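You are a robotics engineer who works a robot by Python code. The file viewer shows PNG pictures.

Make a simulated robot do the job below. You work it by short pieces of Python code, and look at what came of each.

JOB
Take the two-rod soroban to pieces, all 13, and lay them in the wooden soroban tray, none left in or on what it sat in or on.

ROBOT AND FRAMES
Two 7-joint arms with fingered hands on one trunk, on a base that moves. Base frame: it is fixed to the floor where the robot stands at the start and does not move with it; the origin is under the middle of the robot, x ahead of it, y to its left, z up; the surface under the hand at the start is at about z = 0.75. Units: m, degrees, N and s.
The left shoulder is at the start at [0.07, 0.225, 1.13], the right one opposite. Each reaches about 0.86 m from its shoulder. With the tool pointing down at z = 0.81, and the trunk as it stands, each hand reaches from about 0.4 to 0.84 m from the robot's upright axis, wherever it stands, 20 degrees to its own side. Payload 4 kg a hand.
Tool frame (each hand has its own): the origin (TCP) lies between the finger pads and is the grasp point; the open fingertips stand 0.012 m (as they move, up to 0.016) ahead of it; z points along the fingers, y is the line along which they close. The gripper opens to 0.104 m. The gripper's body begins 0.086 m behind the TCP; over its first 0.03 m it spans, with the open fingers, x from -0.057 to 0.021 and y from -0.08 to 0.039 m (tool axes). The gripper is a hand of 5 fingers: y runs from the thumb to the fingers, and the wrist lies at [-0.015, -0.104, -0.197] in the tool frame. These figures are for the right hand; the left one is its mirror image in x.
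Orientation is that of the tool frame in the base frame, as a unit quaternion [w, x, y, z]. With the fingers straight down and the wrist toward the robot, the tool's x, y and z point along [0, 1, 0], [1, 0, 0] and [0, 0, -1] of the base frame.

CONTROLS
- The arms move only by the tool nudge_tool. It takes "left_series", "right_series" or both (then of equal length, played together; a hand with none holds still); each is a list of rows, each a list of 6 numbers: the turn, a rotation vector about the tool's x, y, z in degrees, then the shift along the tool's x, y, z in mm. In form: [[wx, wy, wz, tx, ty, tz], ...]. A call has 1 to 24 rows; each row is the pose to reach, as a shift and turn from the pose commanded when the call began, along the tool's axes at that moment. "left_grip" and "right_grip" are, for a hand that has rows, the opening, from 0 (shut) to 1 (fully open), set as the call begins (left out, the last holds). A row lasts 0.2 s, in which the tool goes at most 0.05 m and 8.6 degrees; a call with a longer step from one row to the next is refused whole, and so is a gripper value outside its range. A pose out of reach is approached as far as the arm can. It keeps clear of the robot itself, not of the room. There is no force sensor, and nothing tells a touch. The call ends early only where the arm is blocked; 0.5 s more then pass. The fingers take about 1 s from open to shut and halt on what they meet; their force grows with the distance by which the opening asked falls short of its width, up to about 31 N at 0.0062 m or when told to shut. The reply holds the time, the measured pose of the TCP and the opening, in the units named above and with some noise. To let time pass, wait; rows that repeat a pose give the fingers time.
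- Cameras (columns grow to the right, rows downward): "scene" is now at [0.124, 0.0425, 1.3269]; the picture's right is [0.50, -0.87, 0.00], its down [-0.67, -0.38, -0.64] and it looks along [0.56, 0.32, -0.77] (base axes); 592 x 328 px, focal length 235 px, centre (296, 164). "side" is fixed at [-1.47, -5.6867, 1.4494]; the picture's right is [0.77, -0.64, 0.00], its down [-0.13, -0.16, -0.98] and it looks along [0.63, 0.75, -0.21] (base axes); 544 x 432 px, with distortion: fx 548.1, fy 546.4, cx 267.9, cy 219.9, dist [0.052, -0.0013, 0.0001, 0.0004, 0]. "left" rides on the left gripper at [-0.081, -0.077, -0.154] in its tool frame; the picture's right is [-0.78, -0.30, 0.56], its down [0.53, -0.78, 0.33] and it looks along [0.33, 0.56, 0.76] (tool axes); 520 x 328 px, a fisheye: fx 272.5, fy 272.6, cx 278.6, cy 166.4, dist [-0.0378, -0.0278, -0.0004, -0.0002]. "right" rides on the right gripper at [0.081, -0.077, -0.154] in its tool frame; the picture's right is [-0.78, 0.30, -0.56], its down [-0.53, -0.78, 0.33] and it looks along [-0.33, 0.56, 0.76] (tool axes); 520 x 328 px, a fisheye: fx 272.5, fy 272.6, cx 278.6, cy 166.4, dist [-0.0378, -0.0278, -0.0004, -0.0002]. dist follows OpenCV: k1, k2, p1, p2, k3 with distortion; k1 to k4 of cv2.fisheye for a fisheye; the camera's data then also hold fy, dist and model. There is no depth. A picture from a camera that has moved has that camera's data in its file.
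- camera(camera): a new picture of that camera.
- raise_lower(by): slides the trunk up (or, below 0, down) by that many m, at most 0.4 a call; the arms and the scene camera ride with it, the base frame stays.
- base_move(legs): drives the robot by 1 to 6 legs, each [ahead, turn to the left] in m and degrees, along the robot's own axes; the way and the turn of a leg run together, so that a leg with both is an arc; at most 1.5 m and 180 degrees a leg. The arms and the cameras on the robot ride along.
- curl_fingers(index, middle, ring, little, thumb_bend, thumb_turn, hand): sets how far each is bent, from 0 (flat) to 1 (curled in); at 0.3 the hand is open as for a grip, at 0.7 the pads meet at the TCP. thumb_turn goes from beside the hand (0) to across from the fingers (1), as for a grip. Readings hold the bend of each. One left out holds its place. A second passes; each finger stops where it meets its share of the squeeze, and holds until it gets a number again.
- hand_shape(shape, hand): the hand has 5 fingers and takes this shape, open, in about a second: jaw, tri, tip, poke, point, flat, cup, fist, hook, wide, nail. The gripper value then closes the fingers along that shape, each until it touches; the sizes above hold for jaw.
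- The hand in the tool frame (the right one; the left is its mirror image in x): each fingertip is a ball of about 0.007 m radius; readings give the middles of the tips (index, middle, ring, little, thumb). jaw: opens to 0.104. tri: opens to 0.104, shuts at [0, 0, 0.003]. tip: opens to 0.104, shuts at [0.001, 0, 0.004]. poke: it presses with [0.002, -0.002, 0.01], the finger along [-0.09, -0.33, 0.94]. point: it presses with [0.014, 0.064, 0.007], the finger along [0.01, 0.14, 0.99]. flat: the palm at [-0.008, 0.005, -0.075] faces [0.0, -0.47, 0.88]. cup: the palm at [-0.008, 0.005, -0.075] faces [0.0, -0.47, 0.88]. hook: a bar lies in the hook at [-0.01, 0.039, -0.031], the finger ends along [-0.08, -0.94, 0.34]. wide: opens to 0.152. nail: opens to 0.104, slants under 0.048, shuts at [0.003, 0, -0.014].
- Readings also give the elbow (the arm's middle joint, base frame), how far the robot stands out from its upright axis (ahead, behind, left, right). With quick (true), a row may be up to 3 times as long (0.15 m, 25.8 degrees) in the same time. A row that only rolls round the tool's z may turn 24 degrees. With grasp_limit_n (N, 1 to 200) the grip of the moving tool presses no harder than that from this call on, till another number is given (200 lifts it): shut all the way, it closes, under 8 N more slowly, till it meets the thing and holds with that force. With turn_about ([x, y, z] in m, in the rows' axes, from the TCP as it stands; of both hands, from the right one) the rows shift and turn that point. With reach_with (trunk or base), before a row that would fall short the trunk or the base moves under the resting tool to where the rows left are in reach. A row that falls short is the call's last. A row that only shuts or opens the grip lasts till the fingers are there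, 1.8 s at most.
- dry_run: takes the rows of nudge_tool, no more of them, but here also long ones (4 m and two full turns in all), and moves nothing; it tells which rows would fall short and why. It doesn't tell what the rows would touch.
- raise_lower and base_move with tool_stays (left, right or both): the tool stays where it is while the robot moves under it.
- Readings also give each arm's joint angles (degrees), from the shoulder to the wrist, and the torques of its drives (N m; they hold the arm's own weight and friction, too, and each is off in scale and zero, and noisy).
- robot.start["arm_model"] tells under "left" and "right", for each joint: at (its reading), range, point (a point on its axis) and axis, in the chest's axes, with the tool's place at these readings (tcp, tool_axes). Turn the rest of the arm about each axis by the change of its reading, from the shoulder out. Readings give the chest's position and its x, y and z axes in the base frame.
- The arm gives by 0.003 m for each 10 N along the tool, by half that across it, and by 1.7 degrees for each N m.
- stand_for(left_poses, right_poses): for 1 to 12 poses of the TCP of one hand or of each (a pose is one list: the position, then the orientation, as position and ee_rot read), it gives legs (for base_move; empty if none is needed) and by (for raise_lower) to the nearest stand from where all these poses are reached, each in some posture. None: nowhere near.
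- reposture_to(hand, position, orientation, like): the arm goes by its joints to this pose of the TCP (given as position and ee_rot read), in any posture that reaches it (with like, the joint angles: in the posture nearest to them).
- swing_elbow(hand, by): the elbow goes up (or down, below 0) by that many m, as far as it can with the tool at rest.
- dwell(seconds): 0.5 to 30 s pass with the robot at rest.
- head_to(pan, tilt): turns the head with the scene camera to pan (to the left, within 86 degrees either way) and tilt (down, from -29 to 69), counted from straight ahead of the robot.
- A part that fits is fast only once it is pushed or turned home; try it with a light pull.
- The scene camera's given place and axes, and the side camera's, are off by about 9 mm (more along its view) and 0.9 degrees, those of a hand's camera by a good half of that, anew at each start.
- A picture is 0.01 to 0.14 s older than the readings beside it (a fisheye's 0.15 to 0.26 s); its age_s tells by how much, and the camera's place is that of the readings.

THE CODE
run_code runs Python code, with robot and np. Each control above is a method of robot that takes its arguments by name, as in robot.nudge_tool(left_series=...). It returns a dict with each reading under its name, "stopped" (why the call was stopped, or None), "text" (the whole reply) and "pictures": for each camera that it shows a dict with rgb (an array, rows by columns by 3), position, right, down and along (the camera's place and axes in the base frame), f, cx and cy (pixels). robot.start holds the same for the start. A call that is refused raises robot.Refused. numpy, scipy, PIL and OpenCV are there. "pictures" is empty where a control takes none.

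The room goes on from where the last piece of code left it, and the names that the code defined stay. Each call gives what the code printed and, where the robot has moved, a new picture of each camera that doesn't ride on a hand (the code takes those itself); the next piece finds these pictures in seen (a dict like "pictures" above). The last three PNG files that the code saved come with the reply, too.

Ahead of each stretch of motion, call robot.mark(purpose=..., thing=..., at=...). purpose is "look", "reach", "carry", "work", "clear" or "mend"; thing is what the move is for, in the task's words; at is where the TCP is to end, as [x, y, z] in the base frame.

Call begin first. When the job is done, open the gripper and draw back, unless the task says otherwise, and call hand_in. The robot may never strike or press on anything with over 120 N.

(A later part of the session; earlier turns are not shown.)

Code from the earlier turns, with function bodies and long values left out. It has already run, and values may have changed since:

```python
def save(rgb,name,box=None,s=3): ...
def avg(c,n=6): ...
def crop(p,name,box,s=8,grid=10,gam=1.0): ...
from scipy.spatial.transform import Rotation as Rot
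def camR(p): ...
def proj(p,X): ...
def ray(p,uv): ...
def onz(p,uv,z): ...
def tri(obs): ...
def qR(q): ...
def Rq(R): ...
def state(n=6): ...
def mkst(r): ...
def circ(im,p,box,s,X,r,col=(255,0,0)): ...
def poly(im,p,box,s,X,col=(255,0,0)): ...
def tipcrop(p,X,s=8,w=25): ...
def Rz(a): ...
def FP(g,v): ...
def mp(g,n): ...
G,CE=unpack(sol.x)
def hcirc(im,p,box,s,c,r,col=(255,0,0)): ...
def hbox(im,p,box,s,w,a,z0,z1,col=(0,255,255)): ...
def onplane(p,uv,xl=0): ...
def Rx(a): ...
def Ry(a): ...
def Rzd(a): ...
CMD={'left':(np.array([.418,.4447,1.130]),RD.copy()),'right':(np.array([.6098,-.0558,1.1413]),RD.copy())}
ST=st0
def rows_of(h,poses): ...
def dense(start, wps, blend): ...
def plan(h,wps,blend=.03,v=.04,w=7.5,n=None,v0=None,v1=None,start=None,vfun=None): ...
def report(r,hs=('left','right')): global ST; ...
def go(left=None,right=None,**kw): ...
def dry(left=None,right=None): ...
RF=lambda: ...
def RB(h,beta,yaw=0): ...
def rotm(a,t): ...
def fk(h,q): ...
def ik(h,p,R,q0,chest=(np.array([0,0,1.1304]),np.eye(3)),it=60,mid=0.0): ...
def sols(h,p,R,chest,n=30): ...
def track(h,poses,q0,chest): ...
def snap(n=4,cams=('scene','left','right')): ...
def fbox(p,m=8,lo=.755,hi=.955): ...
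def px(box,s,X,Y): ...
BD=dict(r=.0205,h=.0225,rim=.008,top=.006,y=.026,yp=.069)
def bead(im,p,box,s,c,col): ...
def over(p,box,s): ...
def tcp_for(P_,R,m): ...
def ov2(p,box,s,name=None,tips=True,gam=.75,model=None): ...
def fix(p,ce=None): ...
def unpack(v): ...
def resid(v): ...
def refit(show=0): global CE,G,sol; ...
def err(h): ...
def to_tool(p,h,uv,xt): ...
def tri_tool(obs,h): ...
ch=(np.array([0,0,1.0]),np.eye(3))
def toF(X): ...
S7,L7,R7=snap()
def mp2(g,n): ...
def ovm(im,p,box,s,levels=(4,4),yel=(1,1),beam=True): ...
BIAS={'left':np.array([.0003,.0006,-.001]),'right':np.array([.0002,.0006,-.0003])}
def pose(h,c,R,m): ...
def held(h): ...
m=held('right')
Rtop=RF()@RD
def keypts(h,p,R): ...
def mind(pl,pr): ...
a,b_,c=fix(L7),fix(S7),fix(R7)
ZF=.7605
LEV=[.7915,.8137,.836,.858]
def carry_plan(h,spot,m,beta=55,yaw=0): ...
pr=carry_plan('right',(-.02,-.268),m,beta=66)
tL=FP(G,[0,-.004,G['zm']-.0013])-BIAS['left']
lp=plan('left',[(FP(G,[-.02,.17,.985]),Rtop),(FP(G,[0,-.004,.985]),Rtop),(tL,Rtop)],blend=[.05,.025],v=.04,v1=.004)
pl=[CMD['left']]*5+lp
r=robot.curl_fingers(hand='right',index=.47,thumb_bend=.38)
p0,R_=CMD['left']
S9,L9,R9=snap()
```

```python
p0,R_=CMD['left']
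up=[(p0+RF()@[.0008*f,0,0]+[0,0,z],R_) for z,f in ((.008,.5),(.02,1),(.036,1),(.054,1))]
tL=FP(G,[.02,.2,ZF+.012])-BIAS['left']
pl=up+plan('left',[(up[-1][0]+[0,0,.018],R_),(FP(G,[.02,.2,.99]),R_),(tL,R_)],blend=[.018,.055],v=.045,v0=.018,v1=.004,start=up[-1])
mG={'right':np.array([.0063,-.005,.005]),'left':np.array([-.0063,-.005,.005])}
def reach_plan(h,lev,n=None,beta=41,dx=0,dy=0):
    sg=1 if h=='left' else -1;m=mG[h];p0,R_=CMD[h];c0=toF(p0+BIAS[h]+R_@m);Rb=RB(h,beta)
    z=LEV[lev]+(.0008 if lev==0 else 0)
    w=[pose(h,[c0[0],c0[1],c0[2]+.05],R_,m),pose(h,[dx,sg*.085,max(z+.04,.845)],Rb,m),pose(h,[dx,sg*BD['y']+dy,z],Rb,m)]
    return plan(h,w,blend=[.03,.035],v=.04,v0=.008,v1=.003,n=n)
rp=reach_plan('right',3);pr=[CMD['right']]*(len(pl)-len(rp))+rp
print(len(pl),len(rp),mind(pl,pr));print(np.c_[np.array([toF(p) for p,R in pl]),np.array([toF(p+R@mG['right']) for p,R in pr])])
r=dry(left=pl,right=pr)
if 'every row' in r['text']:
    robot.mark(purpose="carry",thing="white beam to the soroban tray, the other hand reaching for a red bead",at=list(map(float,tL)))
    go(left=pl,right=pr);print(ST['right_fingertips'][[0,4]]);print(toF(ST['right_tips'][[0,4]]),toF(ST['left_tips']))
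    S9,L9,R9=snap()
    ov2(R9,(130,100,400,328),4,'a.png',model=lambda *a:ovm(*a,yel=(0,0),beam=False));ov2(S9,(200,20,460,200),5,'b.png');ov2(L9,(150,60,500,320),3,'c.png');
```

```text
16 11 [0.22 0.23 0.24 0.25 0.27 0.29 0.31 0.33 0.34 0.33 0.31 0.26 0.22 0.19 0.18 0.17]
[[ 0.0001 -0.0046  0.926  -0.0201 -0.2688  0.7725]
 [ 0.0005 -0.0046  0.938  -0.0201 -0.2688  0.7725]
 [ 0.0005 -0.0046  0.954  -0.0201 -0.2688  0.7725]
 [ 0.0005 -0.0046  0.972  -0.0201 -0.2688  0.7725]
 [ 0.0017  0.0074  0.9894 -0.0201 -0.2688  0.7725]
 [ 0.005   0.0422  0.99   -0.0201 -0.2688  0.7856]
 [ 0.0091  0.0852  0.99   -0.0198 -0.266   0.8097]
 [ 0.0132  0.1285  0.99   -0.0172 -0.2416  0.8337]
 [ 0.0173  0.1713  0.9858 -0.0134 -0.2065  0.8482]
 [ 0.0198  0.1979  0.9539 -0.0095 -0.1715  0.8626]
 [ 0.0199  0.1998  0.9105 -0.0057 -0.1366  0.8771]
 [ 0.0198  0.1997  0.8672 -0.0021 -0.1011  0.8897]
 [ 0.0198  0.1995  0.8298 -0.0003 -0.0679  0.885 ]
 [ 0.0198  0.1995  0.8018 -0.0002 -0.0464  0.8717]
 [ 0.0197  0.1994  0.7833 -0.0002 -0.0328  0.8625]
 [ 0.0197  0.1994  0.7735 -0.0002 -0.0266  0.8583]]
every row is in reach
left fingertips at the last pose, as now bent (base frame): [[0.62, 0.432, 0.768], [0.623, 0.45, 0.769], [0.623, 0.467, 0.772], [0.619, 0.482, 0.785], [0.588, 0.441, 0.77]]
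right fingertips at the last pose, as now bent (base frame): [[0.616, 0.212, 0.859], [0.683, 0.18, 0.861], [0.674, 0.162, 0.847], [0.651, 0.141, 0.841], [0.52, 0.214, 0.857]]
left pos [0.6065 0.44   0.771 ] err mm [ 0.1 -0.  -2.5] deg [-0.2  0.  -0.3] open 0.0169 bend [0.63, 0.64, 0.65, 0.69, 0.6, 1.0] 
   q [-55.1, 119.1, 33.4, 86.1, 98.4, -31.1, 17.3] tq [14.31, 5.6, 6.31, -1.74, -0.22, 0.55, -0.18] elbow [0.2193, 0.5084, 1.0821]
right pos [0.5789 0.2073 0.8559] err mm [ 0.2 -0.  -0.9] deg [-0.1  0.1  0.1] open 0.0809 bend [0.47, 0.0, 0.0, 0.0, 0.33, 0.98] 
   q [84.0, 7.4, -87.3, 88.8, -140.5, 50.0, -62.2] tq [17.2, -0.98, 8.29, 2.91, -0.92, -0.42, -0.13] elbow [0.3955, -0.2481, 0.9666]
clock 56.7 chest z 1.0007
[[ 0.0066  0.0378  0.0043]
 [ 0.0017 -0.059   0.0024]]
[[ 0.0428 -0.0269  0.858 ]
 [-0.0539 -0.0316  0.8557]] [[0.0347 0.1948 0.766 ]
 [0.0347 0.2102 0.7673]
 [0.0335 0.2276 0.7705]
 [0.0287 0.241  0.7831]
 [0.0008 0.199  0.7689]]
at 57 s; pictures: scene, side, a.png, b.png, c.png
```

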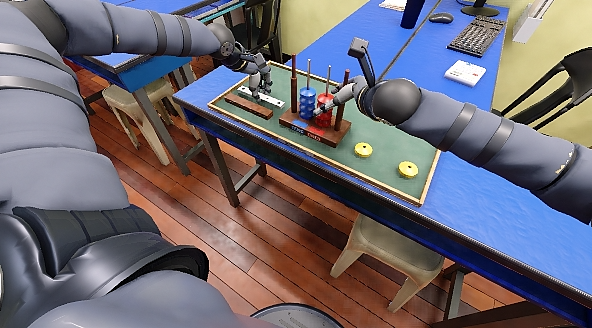

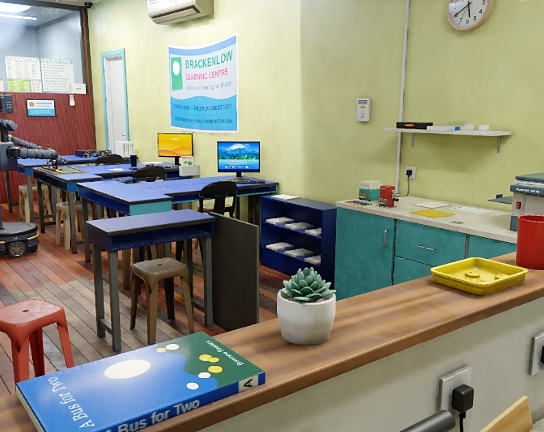

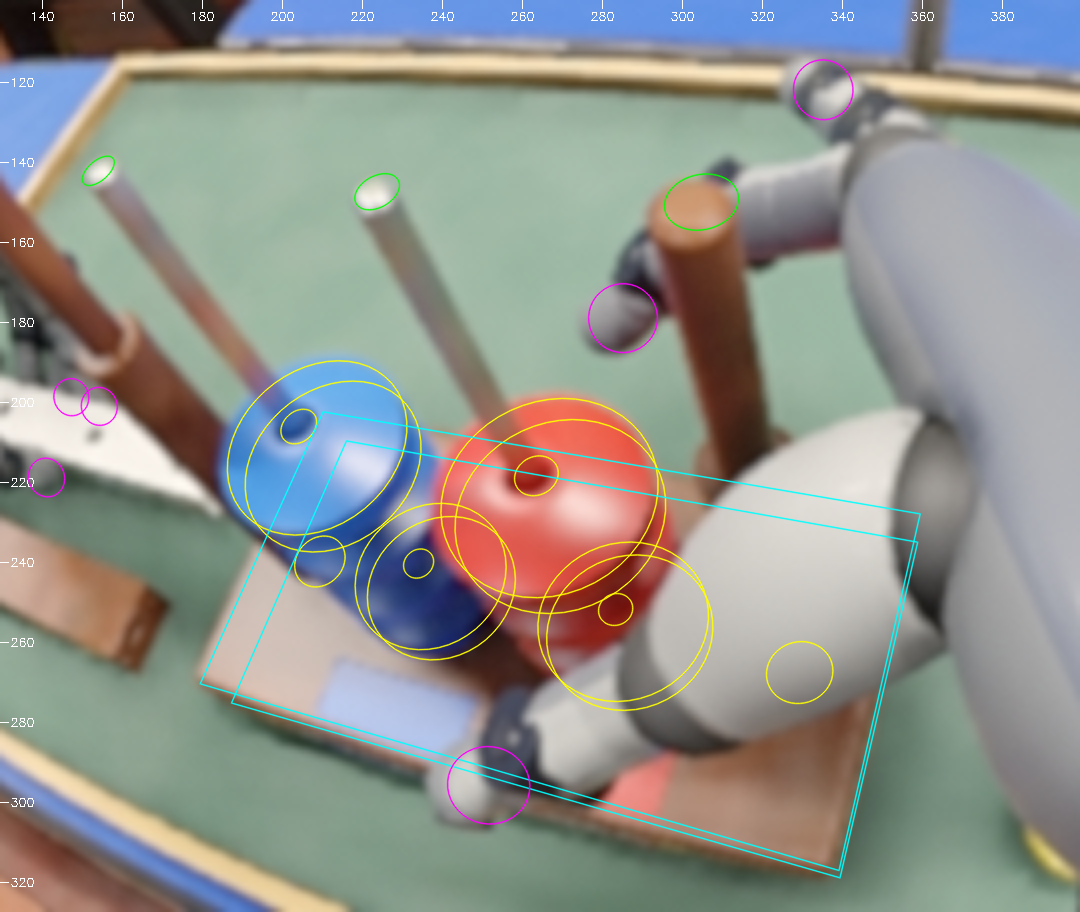

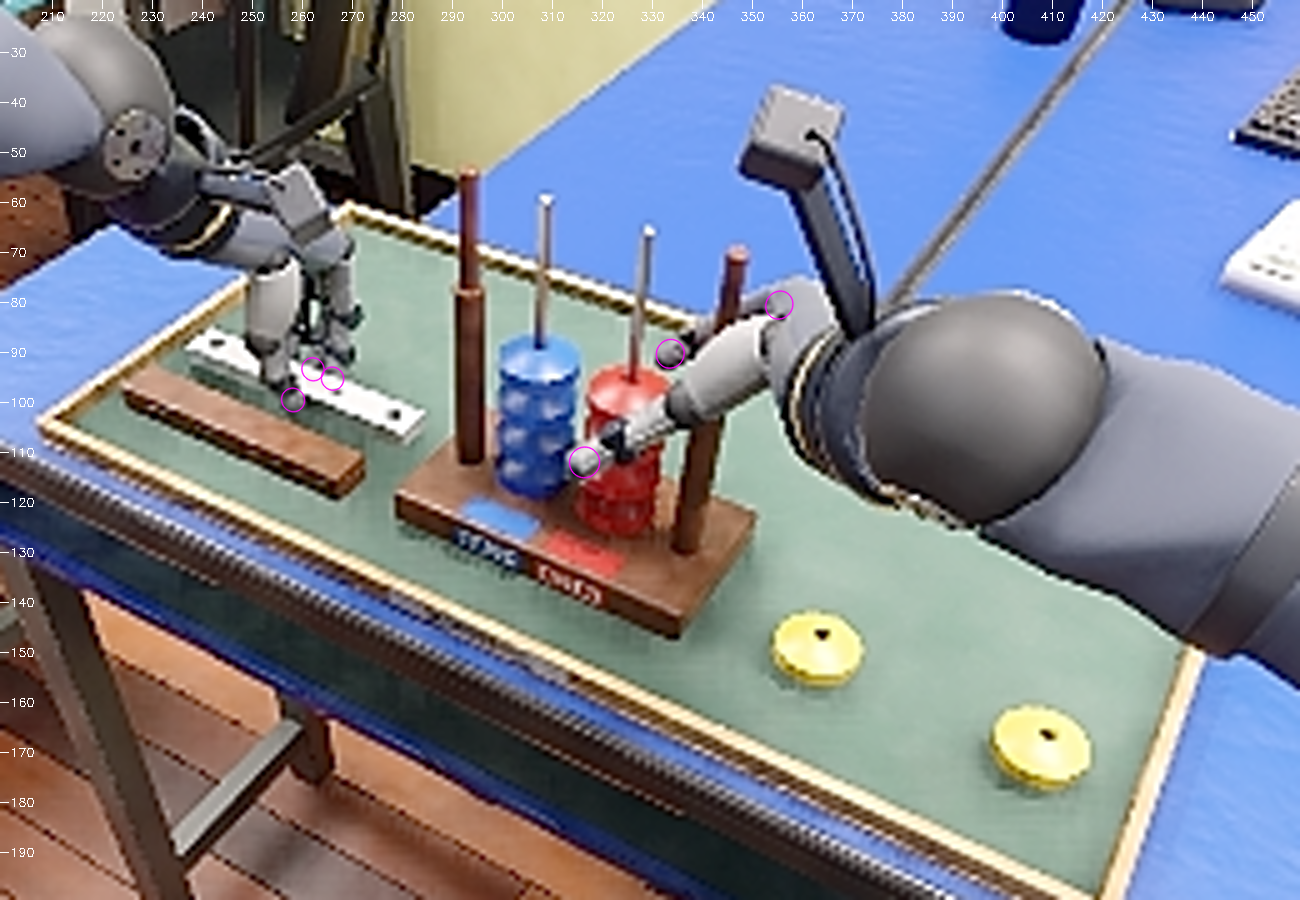

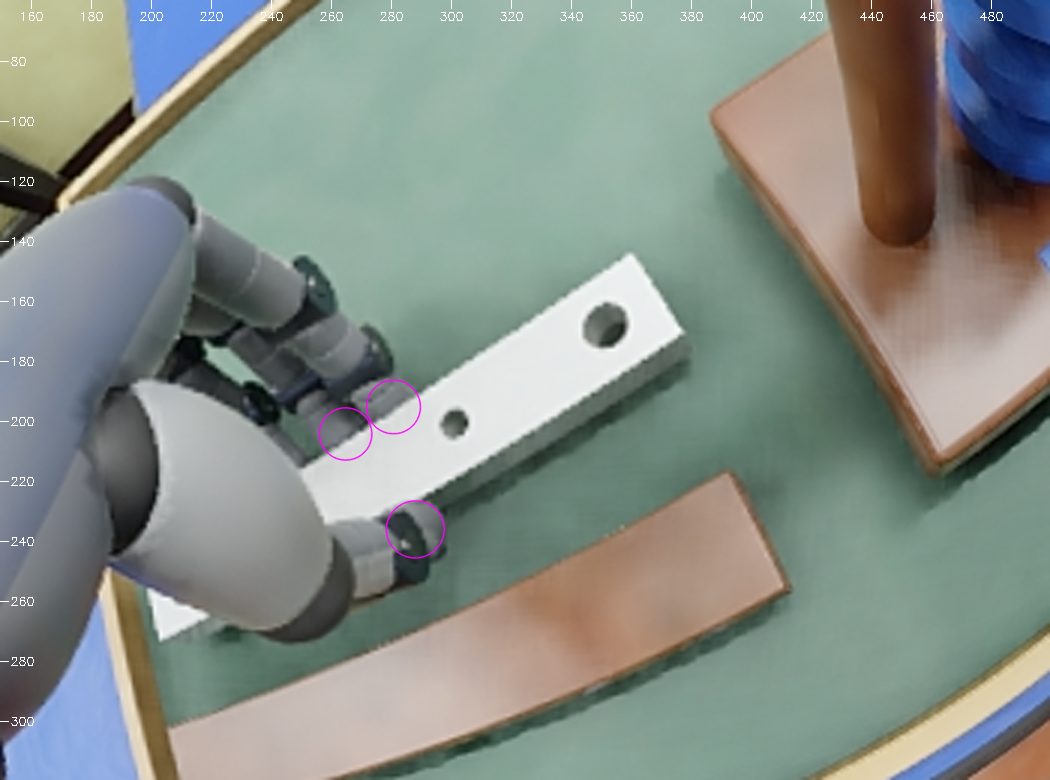

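```python
p0,R_=CMD['left']
robot.mark(purpose="clear",thing="white beam",at=list(map(float,p0+[-.03,.01,.13])))
pl=[(p0,R_),(p0,R_)]+plan('left',[(p0+[0,0,.04],R_),(p0+[-.03,.01,.13],R_)],v0=.006,v1=.02)
go(left=pl,left_grip=.36,grasp_limit_n=200)
robot.mark(purpose="reach",thing="blue and red beads",at=list(map(float,CMD['right'][0])))
r=robot.curl_fingers(hand='left',index=.47,thumb_bend=.35,middle=0,ring=0,little=0);report(r,['left']);print(ST['left_fingertips'])
def pinch(h,idx=.585):
    r=robot.curl_fingers(hand=h,index=idx,thumb_bend=.7,thumb_turn=.975);report(r,[h]);print(ST[h+'_fingertips'][[0,4]],toF(ST[h+'_tips'][[0,4]]))
pinch('right')
S9,L9,R9=snap()
ov2(R9,(130,100,400,328),4,'a.png',model=lambda *a:ovm(*a,yel=(0,0),beam=False));ov2(S9,(200,20,460,200),5,'b.png');
q0=ST['left_joint angles'];Rb=RB('left',41);tp=pose('left',[0,.125,.925],Rb,mG['left'])
for mg,q,P in sols('left',tp[0],Rb,ch,30): print('   ',round(mg),np.round(q),'elbow',P[3])
for seed in ([50,60,-45,80,110,-50,10],[30,60,-20,80,100,-60,10]):
    q1,e,P=ik('left',tp[0],Rb,seed,ch);print(np.round(q1),e,P[3])
    for t in np.linspace(0,1,7):
        p,R,P,_=fk('left',q0+(q1-q0)*t);p=p+ch[0];print('   ',toF(p),R[:,2])
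```

```text
left pos [0.5777 0.4491 0.9031] err mm [ 1.3 -0.9 -0.4] deg [-0.2 -0.1 -0.3] open 0.0372 bend [0.55, 0.56, 0.55, 0.56, 0.55, 1.0] 
   q [-35.5, 113.9, 34.9, 89.6, 102.0, -50.9, 12.5] tq [11.3, 10.37, 6.86, -2.0, -0.01, 0.43, -0.28] elbow [0.1662, 0.5228, 1.1085]
clock 59.6 chest z 1.0007
left pos [0.578  0.4492 0.9026] err mm [ 1.6 -0.8 -0.9] deg [-0.1  0.1 -0.1] open 0.0754 bend [0.47, 0.16, 0.13, 0.11, 0.36, 0.99] 
   q [-35.6, 114.0, 34.9, 89.5, 102.1, -50.9, 12.5] tq [11.58, 9.84, 6.67, -1.75, -0.07, 0.67, -0.24] elbow [0.1703, 0.5224, 1.1077]
clock 60.8 chest z 1.0007
[[-0.0067  0.0368  0.0045]
 [ 0.0112  0.0828 -0.004 ]
 [ 0.0311  0.0836 -0.0121]
 [ 0.0506  0.0697 -0.0304]
 [ 0.0045 -0.0534  0.0022]]
right pos [0.5789 0.2075 0.857 ] err mm [0.2 0.2 0.2] deg [-0. -0.  0.] open 0.0369 bend [0.6, 0.0, 0.0, 0.0, 0.33, 0.97] 
   q [84.0, 7.5, -87.3, 88.8, -140.5, 50.0, -62.2] tq [17.66, -1.07, 8.46, 3.17, -0.87, -0.82, -0.09] elbow [0.3955, -0.2481, 0.9666]
clock 62.1 chest z 1.0007
[[ 0.0056  0.0209  0.0034]
 [ 0.0078 -0.0311  0.0076]] [[ 0.0259 -0.0281  0.859 ]
 [-0.0261 -0.0235  0.8579]]
    43 [ 55.  64. -29.  76. 110. -72.  16.] elbow [0.2046 0.5176 0.9268]
    20 [121.   7. 125.  76.  99.  95. 120.] elbow [0.355  0.2837 1.1566]
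    20 [-36. 127.   6.  77.  18.  50. 148.] elbow [0.2059 0.4854 1.1514]
    14 [ 115.    4.  117.   76.  -72. -101.  -58.] elbow [0.3698 0.2671 1.1325]
    11 [  48.   52.   -6.   77.  -87.   85. -161.] elbow [0.234  0.4846 0.8781]
    10 [-56. 110.  51.  76. 154. -51.  -5.] elbow [0.1821 0.53   1.0598]
    9 [ -37.  138.   -8.   77. -141.  -55.  -45.] elbow [0.2307 0.4475 1.184 ]
    2 [  78.   72.  -66.   77.  -53.   61. -170.] elbow [0.187  0.5335 0.9842]
[ 61.  68. -40.  76. 116. -68.  14.] 8.79327491614479e-06 [0.1969 0.5254 0.9469]
    [-0.0106  0.2062  0.9022] [-0.0025 -0.0034 -1.    ]
    [-0.0466  0.2686  0.9174] [ 0.0404 -0.121  -0.9918]
    [-0.0719  0.2973  0.9106] [ 0.0867 -0.2778 -0.9567]
    [-0.0757  0.2928  0.8947] [ 0.1173 -0.4458 -0.8874]
    [-0.0575  0.2589  0.8854] [ 0.1099 -0.5965 -0.7951]
    [-0.0264  0.2026  0.8941] [ 0.0538 -0.7049 -0.7073]
    [0.0047 0.1323 0.9245] [-0.0413 -0.7536 -0.6561]
[ 51.  60. -20.  76. 104. -76.  17.] 3.383098861331943e-05 [0.2137 0.5079 0.9081]
    [-0.0106  0.2062  0.9022] [-0.0025 -0.0034 -1.    ]
    [-0.0464  0.27    0.92  ] [ 0.0463 -0.1162 -0.9921]
    [-0.0725  0.3006  0.9144] [ 0.0937 -0.2669 -0.9591]
    [-0.0775  0.298   0.8981] [ 0.124  -0.4317 -0.8935]
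    [-0.0601  0.2653  0.887 ] [ 0.1167 -0.5837 -0.8035]
    [-0.0282  0.2076  0.8941] [ 0.0595 -0.6978 -0.7138]
    [0.0047 0.1323 0.9245] [-0.0413 -0.7535 -0.6561]
at 62 s; pictures: scene, side, a.png, b.png
```

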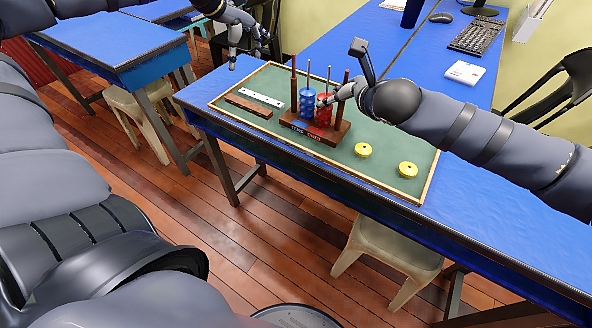

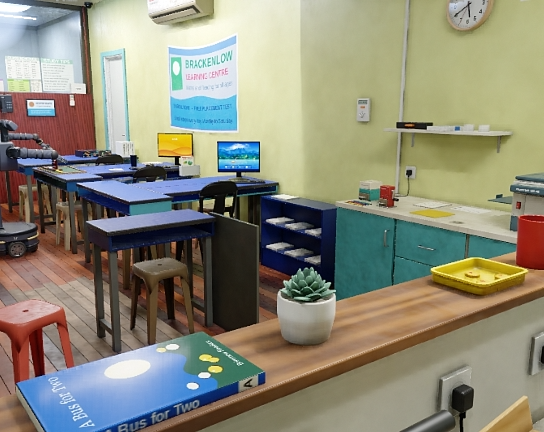

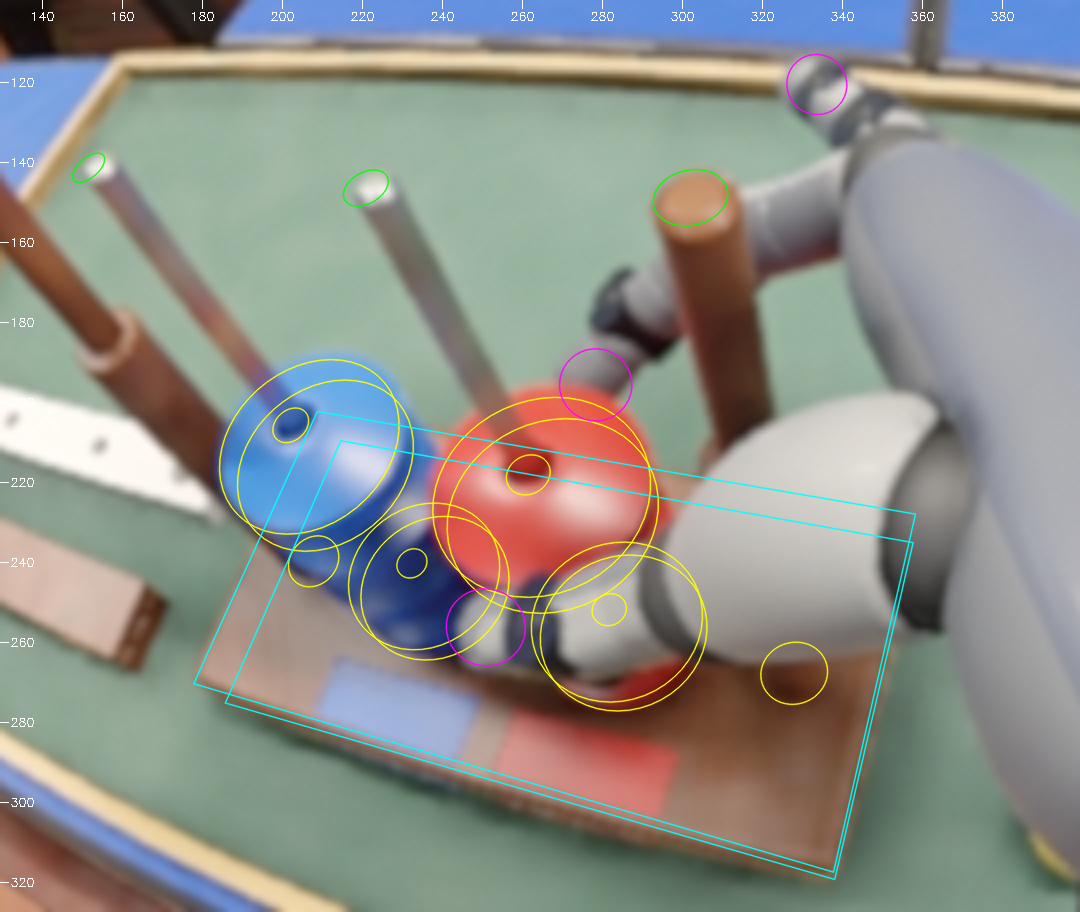

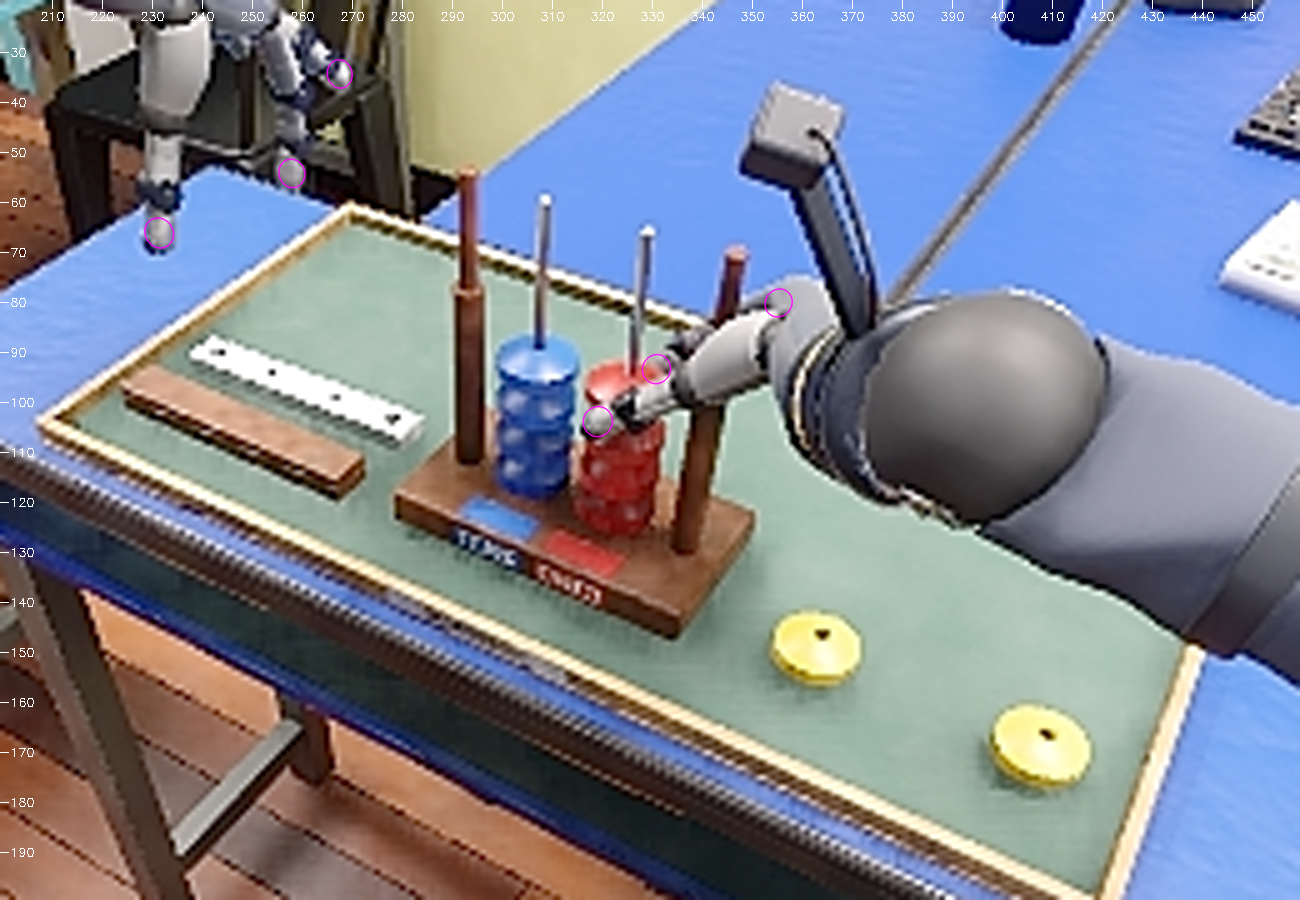

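```python
robot.mark(purpose="reach",thing="top blue bead",at=list(map(float,pose('left',[0,.026,LEV[3]],Rb,mG['left'])[0])))
r=robot.reposture_to(hand='left',position=list(map(float,tp[0])),orientation=Rq(Rb),like=[61,68,-40,76,116,-68,14])
CMD['left']=tp;report(r);print(ST['left_fingertips'],ST['right_fingertips'][[0,4]])
S9,L9,R9=snap()
ov2(L9,(150,100,440,328),4,'a.png',model=lambda *a:ovm(*a,yel=(0,0),beam=False))
for uv in ((363.2,149.3),(407.7,169)): print(toF(onz(fix(S9),uv,.772)))
m=mG['left']
dry(left=[pose('left',c,R,m) for c,R in [([0,.026,.7915],Rb),([0,.026,.984],Rb),([.095,.15,.773],RB('left',66,20)),([.095,.26,.9],RB('left',66,20)),([.095,.26,.773],RB('left',66,20)),([.165,.115,.9],RB('left',66,20)),([.165,.115,.773],RB('left',66,20))]]);
```

```text
left pos [0.5874 0.3742 0.9251] err mm [-0.3  0.3  0.6] deg [0.2 0.1 0.2] open 0.0757 bend [0.47, 0.0, 0.0, 0.0, 0.33, 1.0] 
   q [57.5, 66.4, -34.6, 76.9, 112.8, -69.2, 15.4] tq [12.03, 7.15, 6.54, 2.43, 0.61, 0.7, -0.3] elbow [0.2029, 0.5225, 0.9418]
right pos [0.5788 0.2077 0.8571] err mm [0.1 0.4 0.3] deg [-0. -0.  0.] open 0.0369 bend [0.59, 0.0, 0.0, 0.0, 0.09, 0.97] 
   q [83.9, 7.5, -87.4, 88.8, -140.8, 49.9, -62.0] tq [17.16, -2.49, 8.95, 3.84, -0.63, -1.0, -0.12] elbow [0.3978, -0.2478, 0.9659]
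clock 65.8 chest z 1.0018
[[-0.0067  0.0368  0.0045]
 [ 0.011   0.1067 -0.019 ]
 [ 0.0327  0.0984 -0.0241]
 [ 0.0541  0.0764 -0.0373]
 [ 0.0051 -0.053   0.0027]] [[ 0.0062  0.0207  0.004 ]
 [ 0.0087 -0.0319  0.007 ]]
[-0.0224 -0.1552  0.772 ]
[-0.0253 -0.267   0.772 ]
every row is in reach
left fingertips at the last pose, as now bent (base frame): [[0.786, 0.36, 0.775], [0.845, 0.404, 0.789], [0.831, 0.423, 0.785], [0.803, 0.44, 0.788], [0.697, 0.344, 0.772]]
at 66 s; pictures: scene, side, a.png
```

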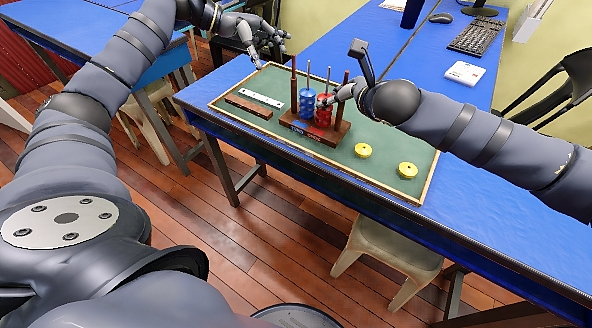

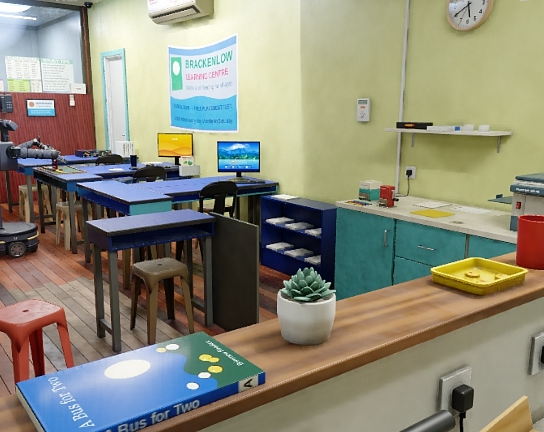

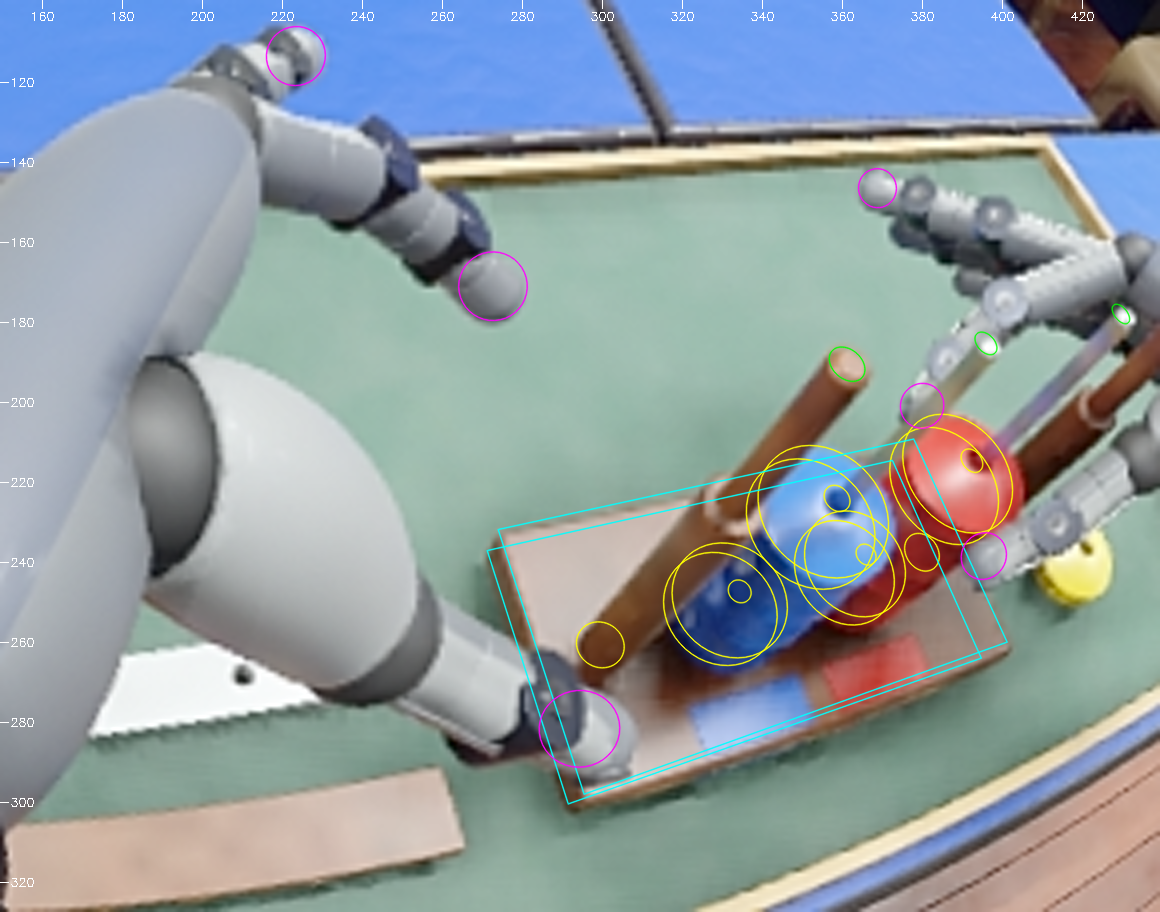

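```python
def carry_plan(h,spot,m,beta=64,yaw=0):
    p0,R_=CMD[h];c0=toF(p0+BIAS[h]+R_@m);sg=1 if h=='left' else -1
    Rp=RB(h,beta,yaw);Rm=Rot.from_matrix([R_,Rp]).mean().as_matrix()
    zs=[c0[2]];dz=.006
    while zs[-1]<.966: zs.append(zs[-1]+dz);dz=min(dz+.009,.032)
    zs=c0[2]+(np.array(zs[1:])-c0[2])*(.966-c0[2])/(zs[-1]-c0[2])
    up=[(p0+[0,0,z-c0[2]],R_) for z in zs];zt=.984
    w=[pose(h,[c0[0],c0[1],zt],R_,m),pose(h,[c0[0]+(spot[0]-c0[0])*.6,sg*max(.112,abs(spot[1])*.7),zt-.004],Rm,m),pose(h,[spot[0],spot[1],.85],Rp,m),pose(h,[spot[0],spot[1],ZF+.012],Rp,m)]
    return up+plan(h,w,blend=[.018,.03,.05],v=.046,v0=.022,v1=.003,start=up[-1])
m=held('right');pr=carry_plan('right',(-.023,-.211),m)
lp=plan('left',[pose('left',[0,.026,LEV[3]],Rb,mG['left'])],v=.03,v1=.003)
pl=[CMD['left']]*(len(pr)-len(lp))+lp
print(len(pr),len(lp),mind(pl,pr))
r=dry(left=pl,right=pr)
if 'every row' in r['text']:
    robot.mark(purpose="carry",thing="red bead to the soroban tray, the other hand reaching for a blue bead",at=list(map(float,pr[-1][0])))
    go(left=pl,right=pr);print(ST['right_fingertips'][[0,4]]);print(toF(ST['right_tips'][[0,4]]),toF(ST['left_tips'][[0,4]]))
    S9,L9,R9=snap()
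    ov2(R9,(130,100,400,328),3,'a.png');ov2(S9,(200,20,460,200),5,'b.png');ov2(L9,(160,100,430,328),4,'c.png',model=lambda *a:ovm(*a,levels=(4,3),yel=(0,0),beam=False));
```

```text
16 6 [0.18 0.17 0.17 0.17 0.17 0.19 0.22 0.26 0.3  0.32 0.32 0.32 0.3  0.29 0.27 0.27]
every row is in reach
left fingertips at the last pose, as now bent (base frame): [[0.619, 0.266, 0.859], [0.689, 0.291, 0.862], [0.682, 0.309, 0.848], [0.662, 0.334, 0.841], [0.529, 0.28, 0.852]]
right fingertips at the last pose, as now bent (base frame): [[0.567, 0.029, 0.773], [0.651, -0.001, 0.787], [0.642, -0.023, 0.781], [0.618, -0.045, 0.784], [0.516, 0.036, 0.772]]
left pos [0.5816 0.2756 0.8568] err mm [-0.7  0.6 -0.7] deg [ 0.   0.1 -0.1] open 0.0757 bend [0.47, 0.0, 0.0, 0.0, 0.33, 1.0] 
   q [49.5, 65.4, -40.3, 92.9, 106.6, -52.3, 24.8] tq [12.97, 6.64, 7.02, 1.86, 0.42, 0.74, -0.3] elbow [0.191, 0.5206, 0.9157]
right pos [0.5455 0.0229 0.7757] err mm [-0.6  0.3  1.2] deg [-0.   0.2  0.2] open 0.037 bend [0.6, 0.0, 0.0, 0.0, 0.08, 0.96] 
   q [85.0, 30.0, -94.1, 109.7, -135.4, 61.6, -76.1] tq [15.61, -0.02, 7.84, 2.59, -0.96, -0.23, -0.16] elbow [0.3656, -0.3758, 0.9741]
clock 69.4 chest z 1.0014
[[ 0.0062  0.0207  0.004 ]
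 [ 0.0107 -0.0307  0.006 ]]
[[ 0.0025 -0.2131  0.7748]
 [-0.0489 -0.2083  0.7751]] [[ 0.0408  0.026   0.8588]
 [-0.049   0.0353  0.8513]]
at 69 s; pictures: scene, side, a.png, b.png, c.png
```

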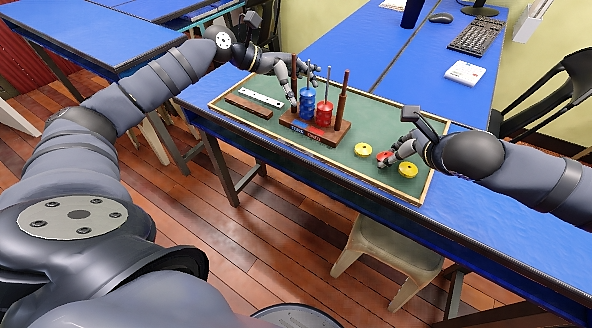

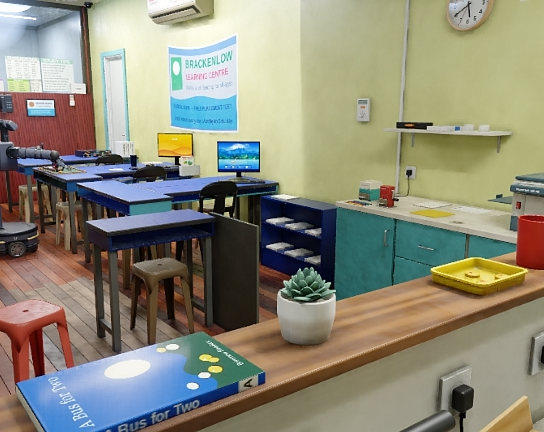

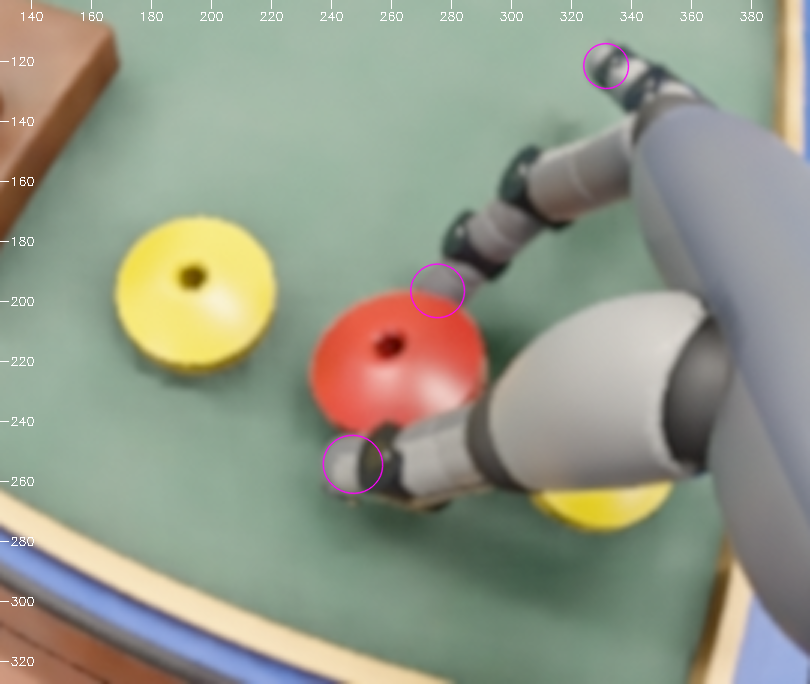

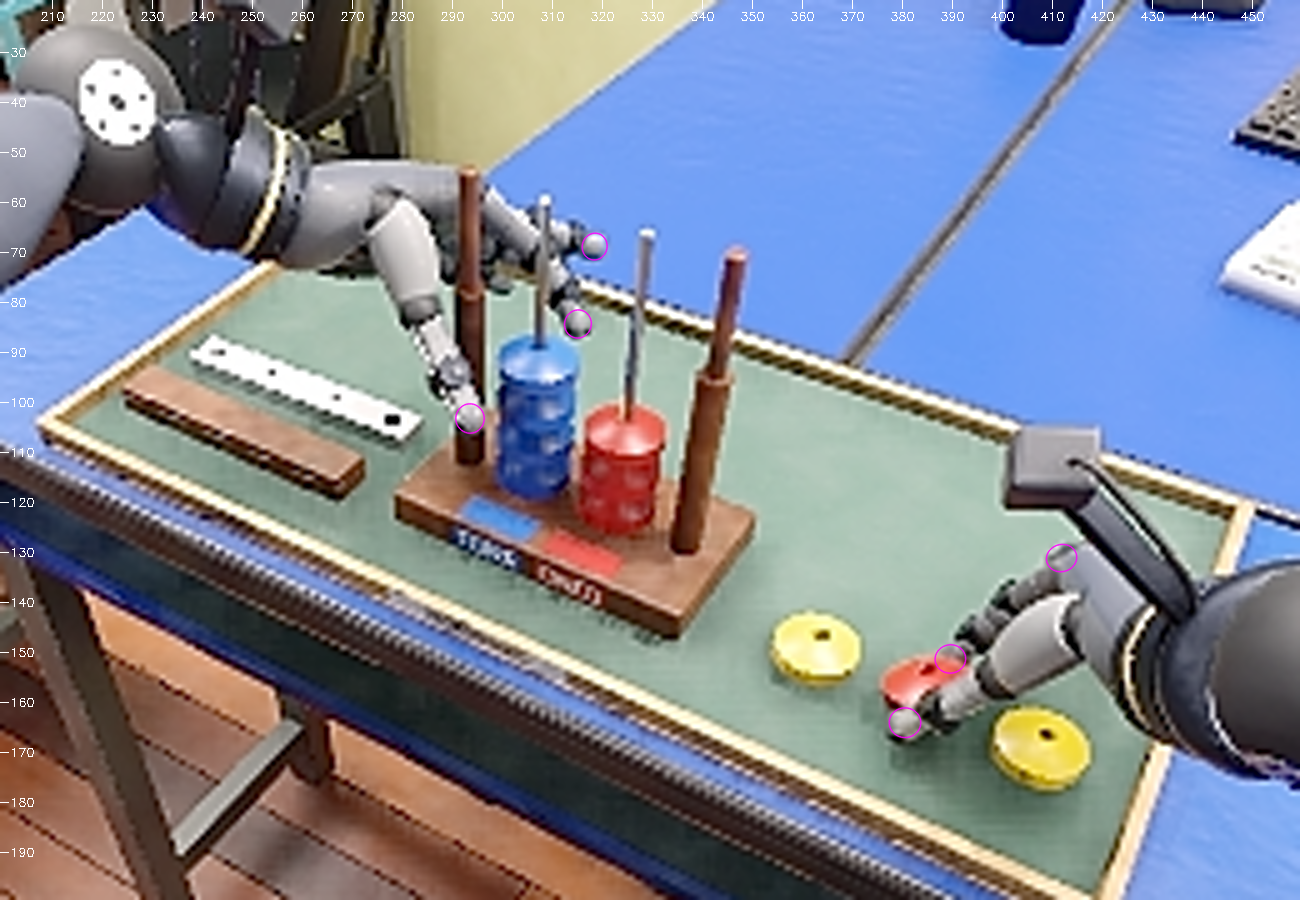

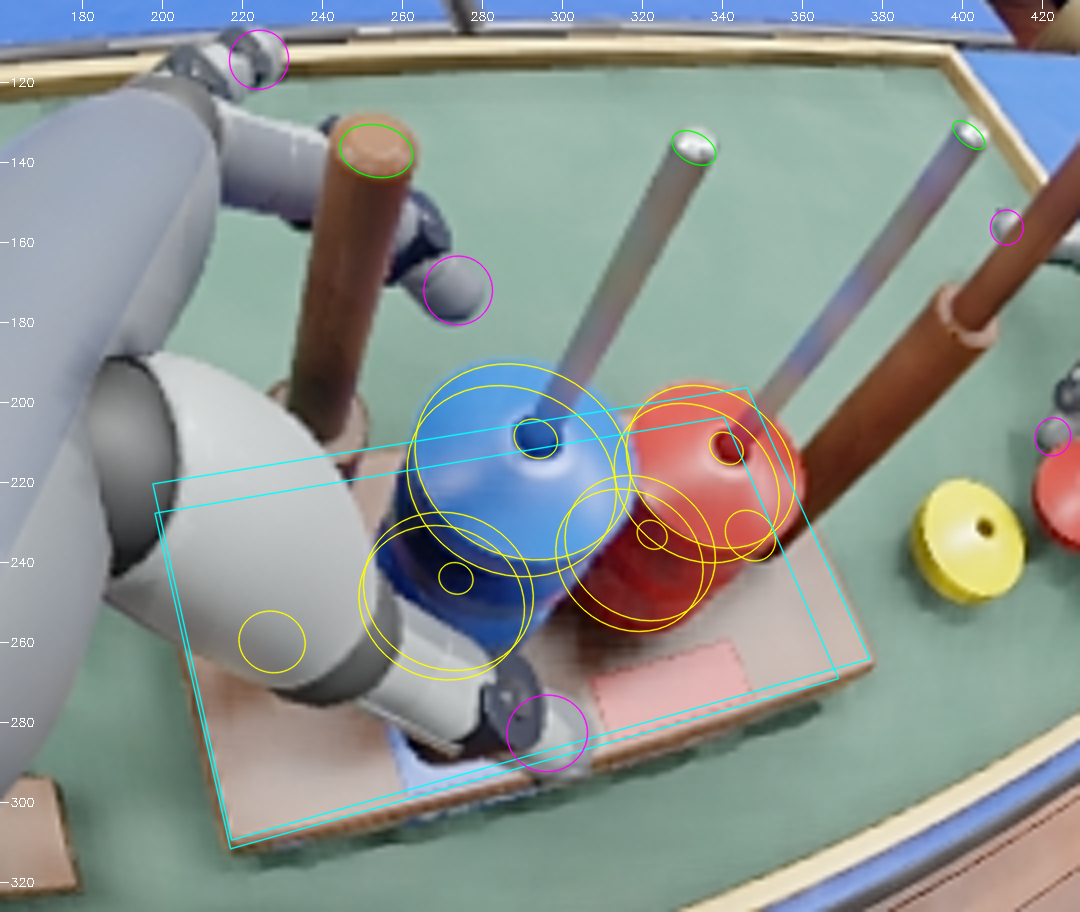

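```python
def pinch(h,idx=.585,turn=.987):
    r=robot.curl_fingers(hand=h,index=idx,thumb_bend=.7,thumb_turn=turn);report(r,[h]);print(ST[h+'_fingertips'][[0,4]],toF(ST[h+'_tips'][[0,4]]))
def release(h,what):
    robot.mark(purpose="clear",thing=what,at=list(map(float,CMD[h][0]+[0,0,.05])))
    r=robot.curl_fingers(hand=h,index=.48,thumb_bend=.42);report(r,[h]);print(ST[h+'_fingertips'][[0,4]])
release('right','red bead')
robot.mark(purpose="reach",thing="blue bead",at=list(map(float,CMD['left'][0])))
pinch('left',turn=.98)
S9,L9,R9=snap()
ov2(S9,(200,20,460,200),5,'b.png');ov2(L9,(160,100,430,328),4,'c.png',model=lambda *a:ovm(*a,levels=(4,3),yel=(0,0),beam=False));
```

```text
right pos [0.5455 0.0228 0.7754] err mm [-0.6  0.2  0.9] deg [-0.   0.2  0.2] open 0.0772 bend [0.48, 0.0, 0.0, 0.0, 0.32, 0.97] 
   q [85.0, 30.0, -94.1, 109.7, -135.4, 61.5, -76.1] tq [15.75, 0.36, 7.51, 3.38, -0.94, -0.23, -0.12] elbow [0.3656, -0.3758, 0.9741]
clock 70.3 chest z 1.0014
[[ 0.0061  0.0356  0.0038]
 [ 0.0016 -0.0568  0.0028]]
left pos [0.5816 0.2766 0.8565] err mm [-0.7  1.6 -1. ] deg [ 0.   0.1 -0.1] open 0.0373 bend [0.58, 0.0, 0.0, 0.0, 0.09, 0.99] 
   q [49.4, 65.5, -40.3, 92.8, 106.7, -52.3, 24.6] tq [13.35, 5.38, 7.05, 2.35, 0.67, 1.06, -0.2] elbow [0.191, 0.5206, 0.9157]
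clock 71.6 chest z 1.0014
[[-0.0069  0.0224  0.0044]
 [-0.0056 -0.0303  0.0074]] [[ 0.0263  0.0269  0.8588]
 [-0.0264  0.0256  0.8559]]
at 72 s; pictures: scene, side, b.png, c.png
```

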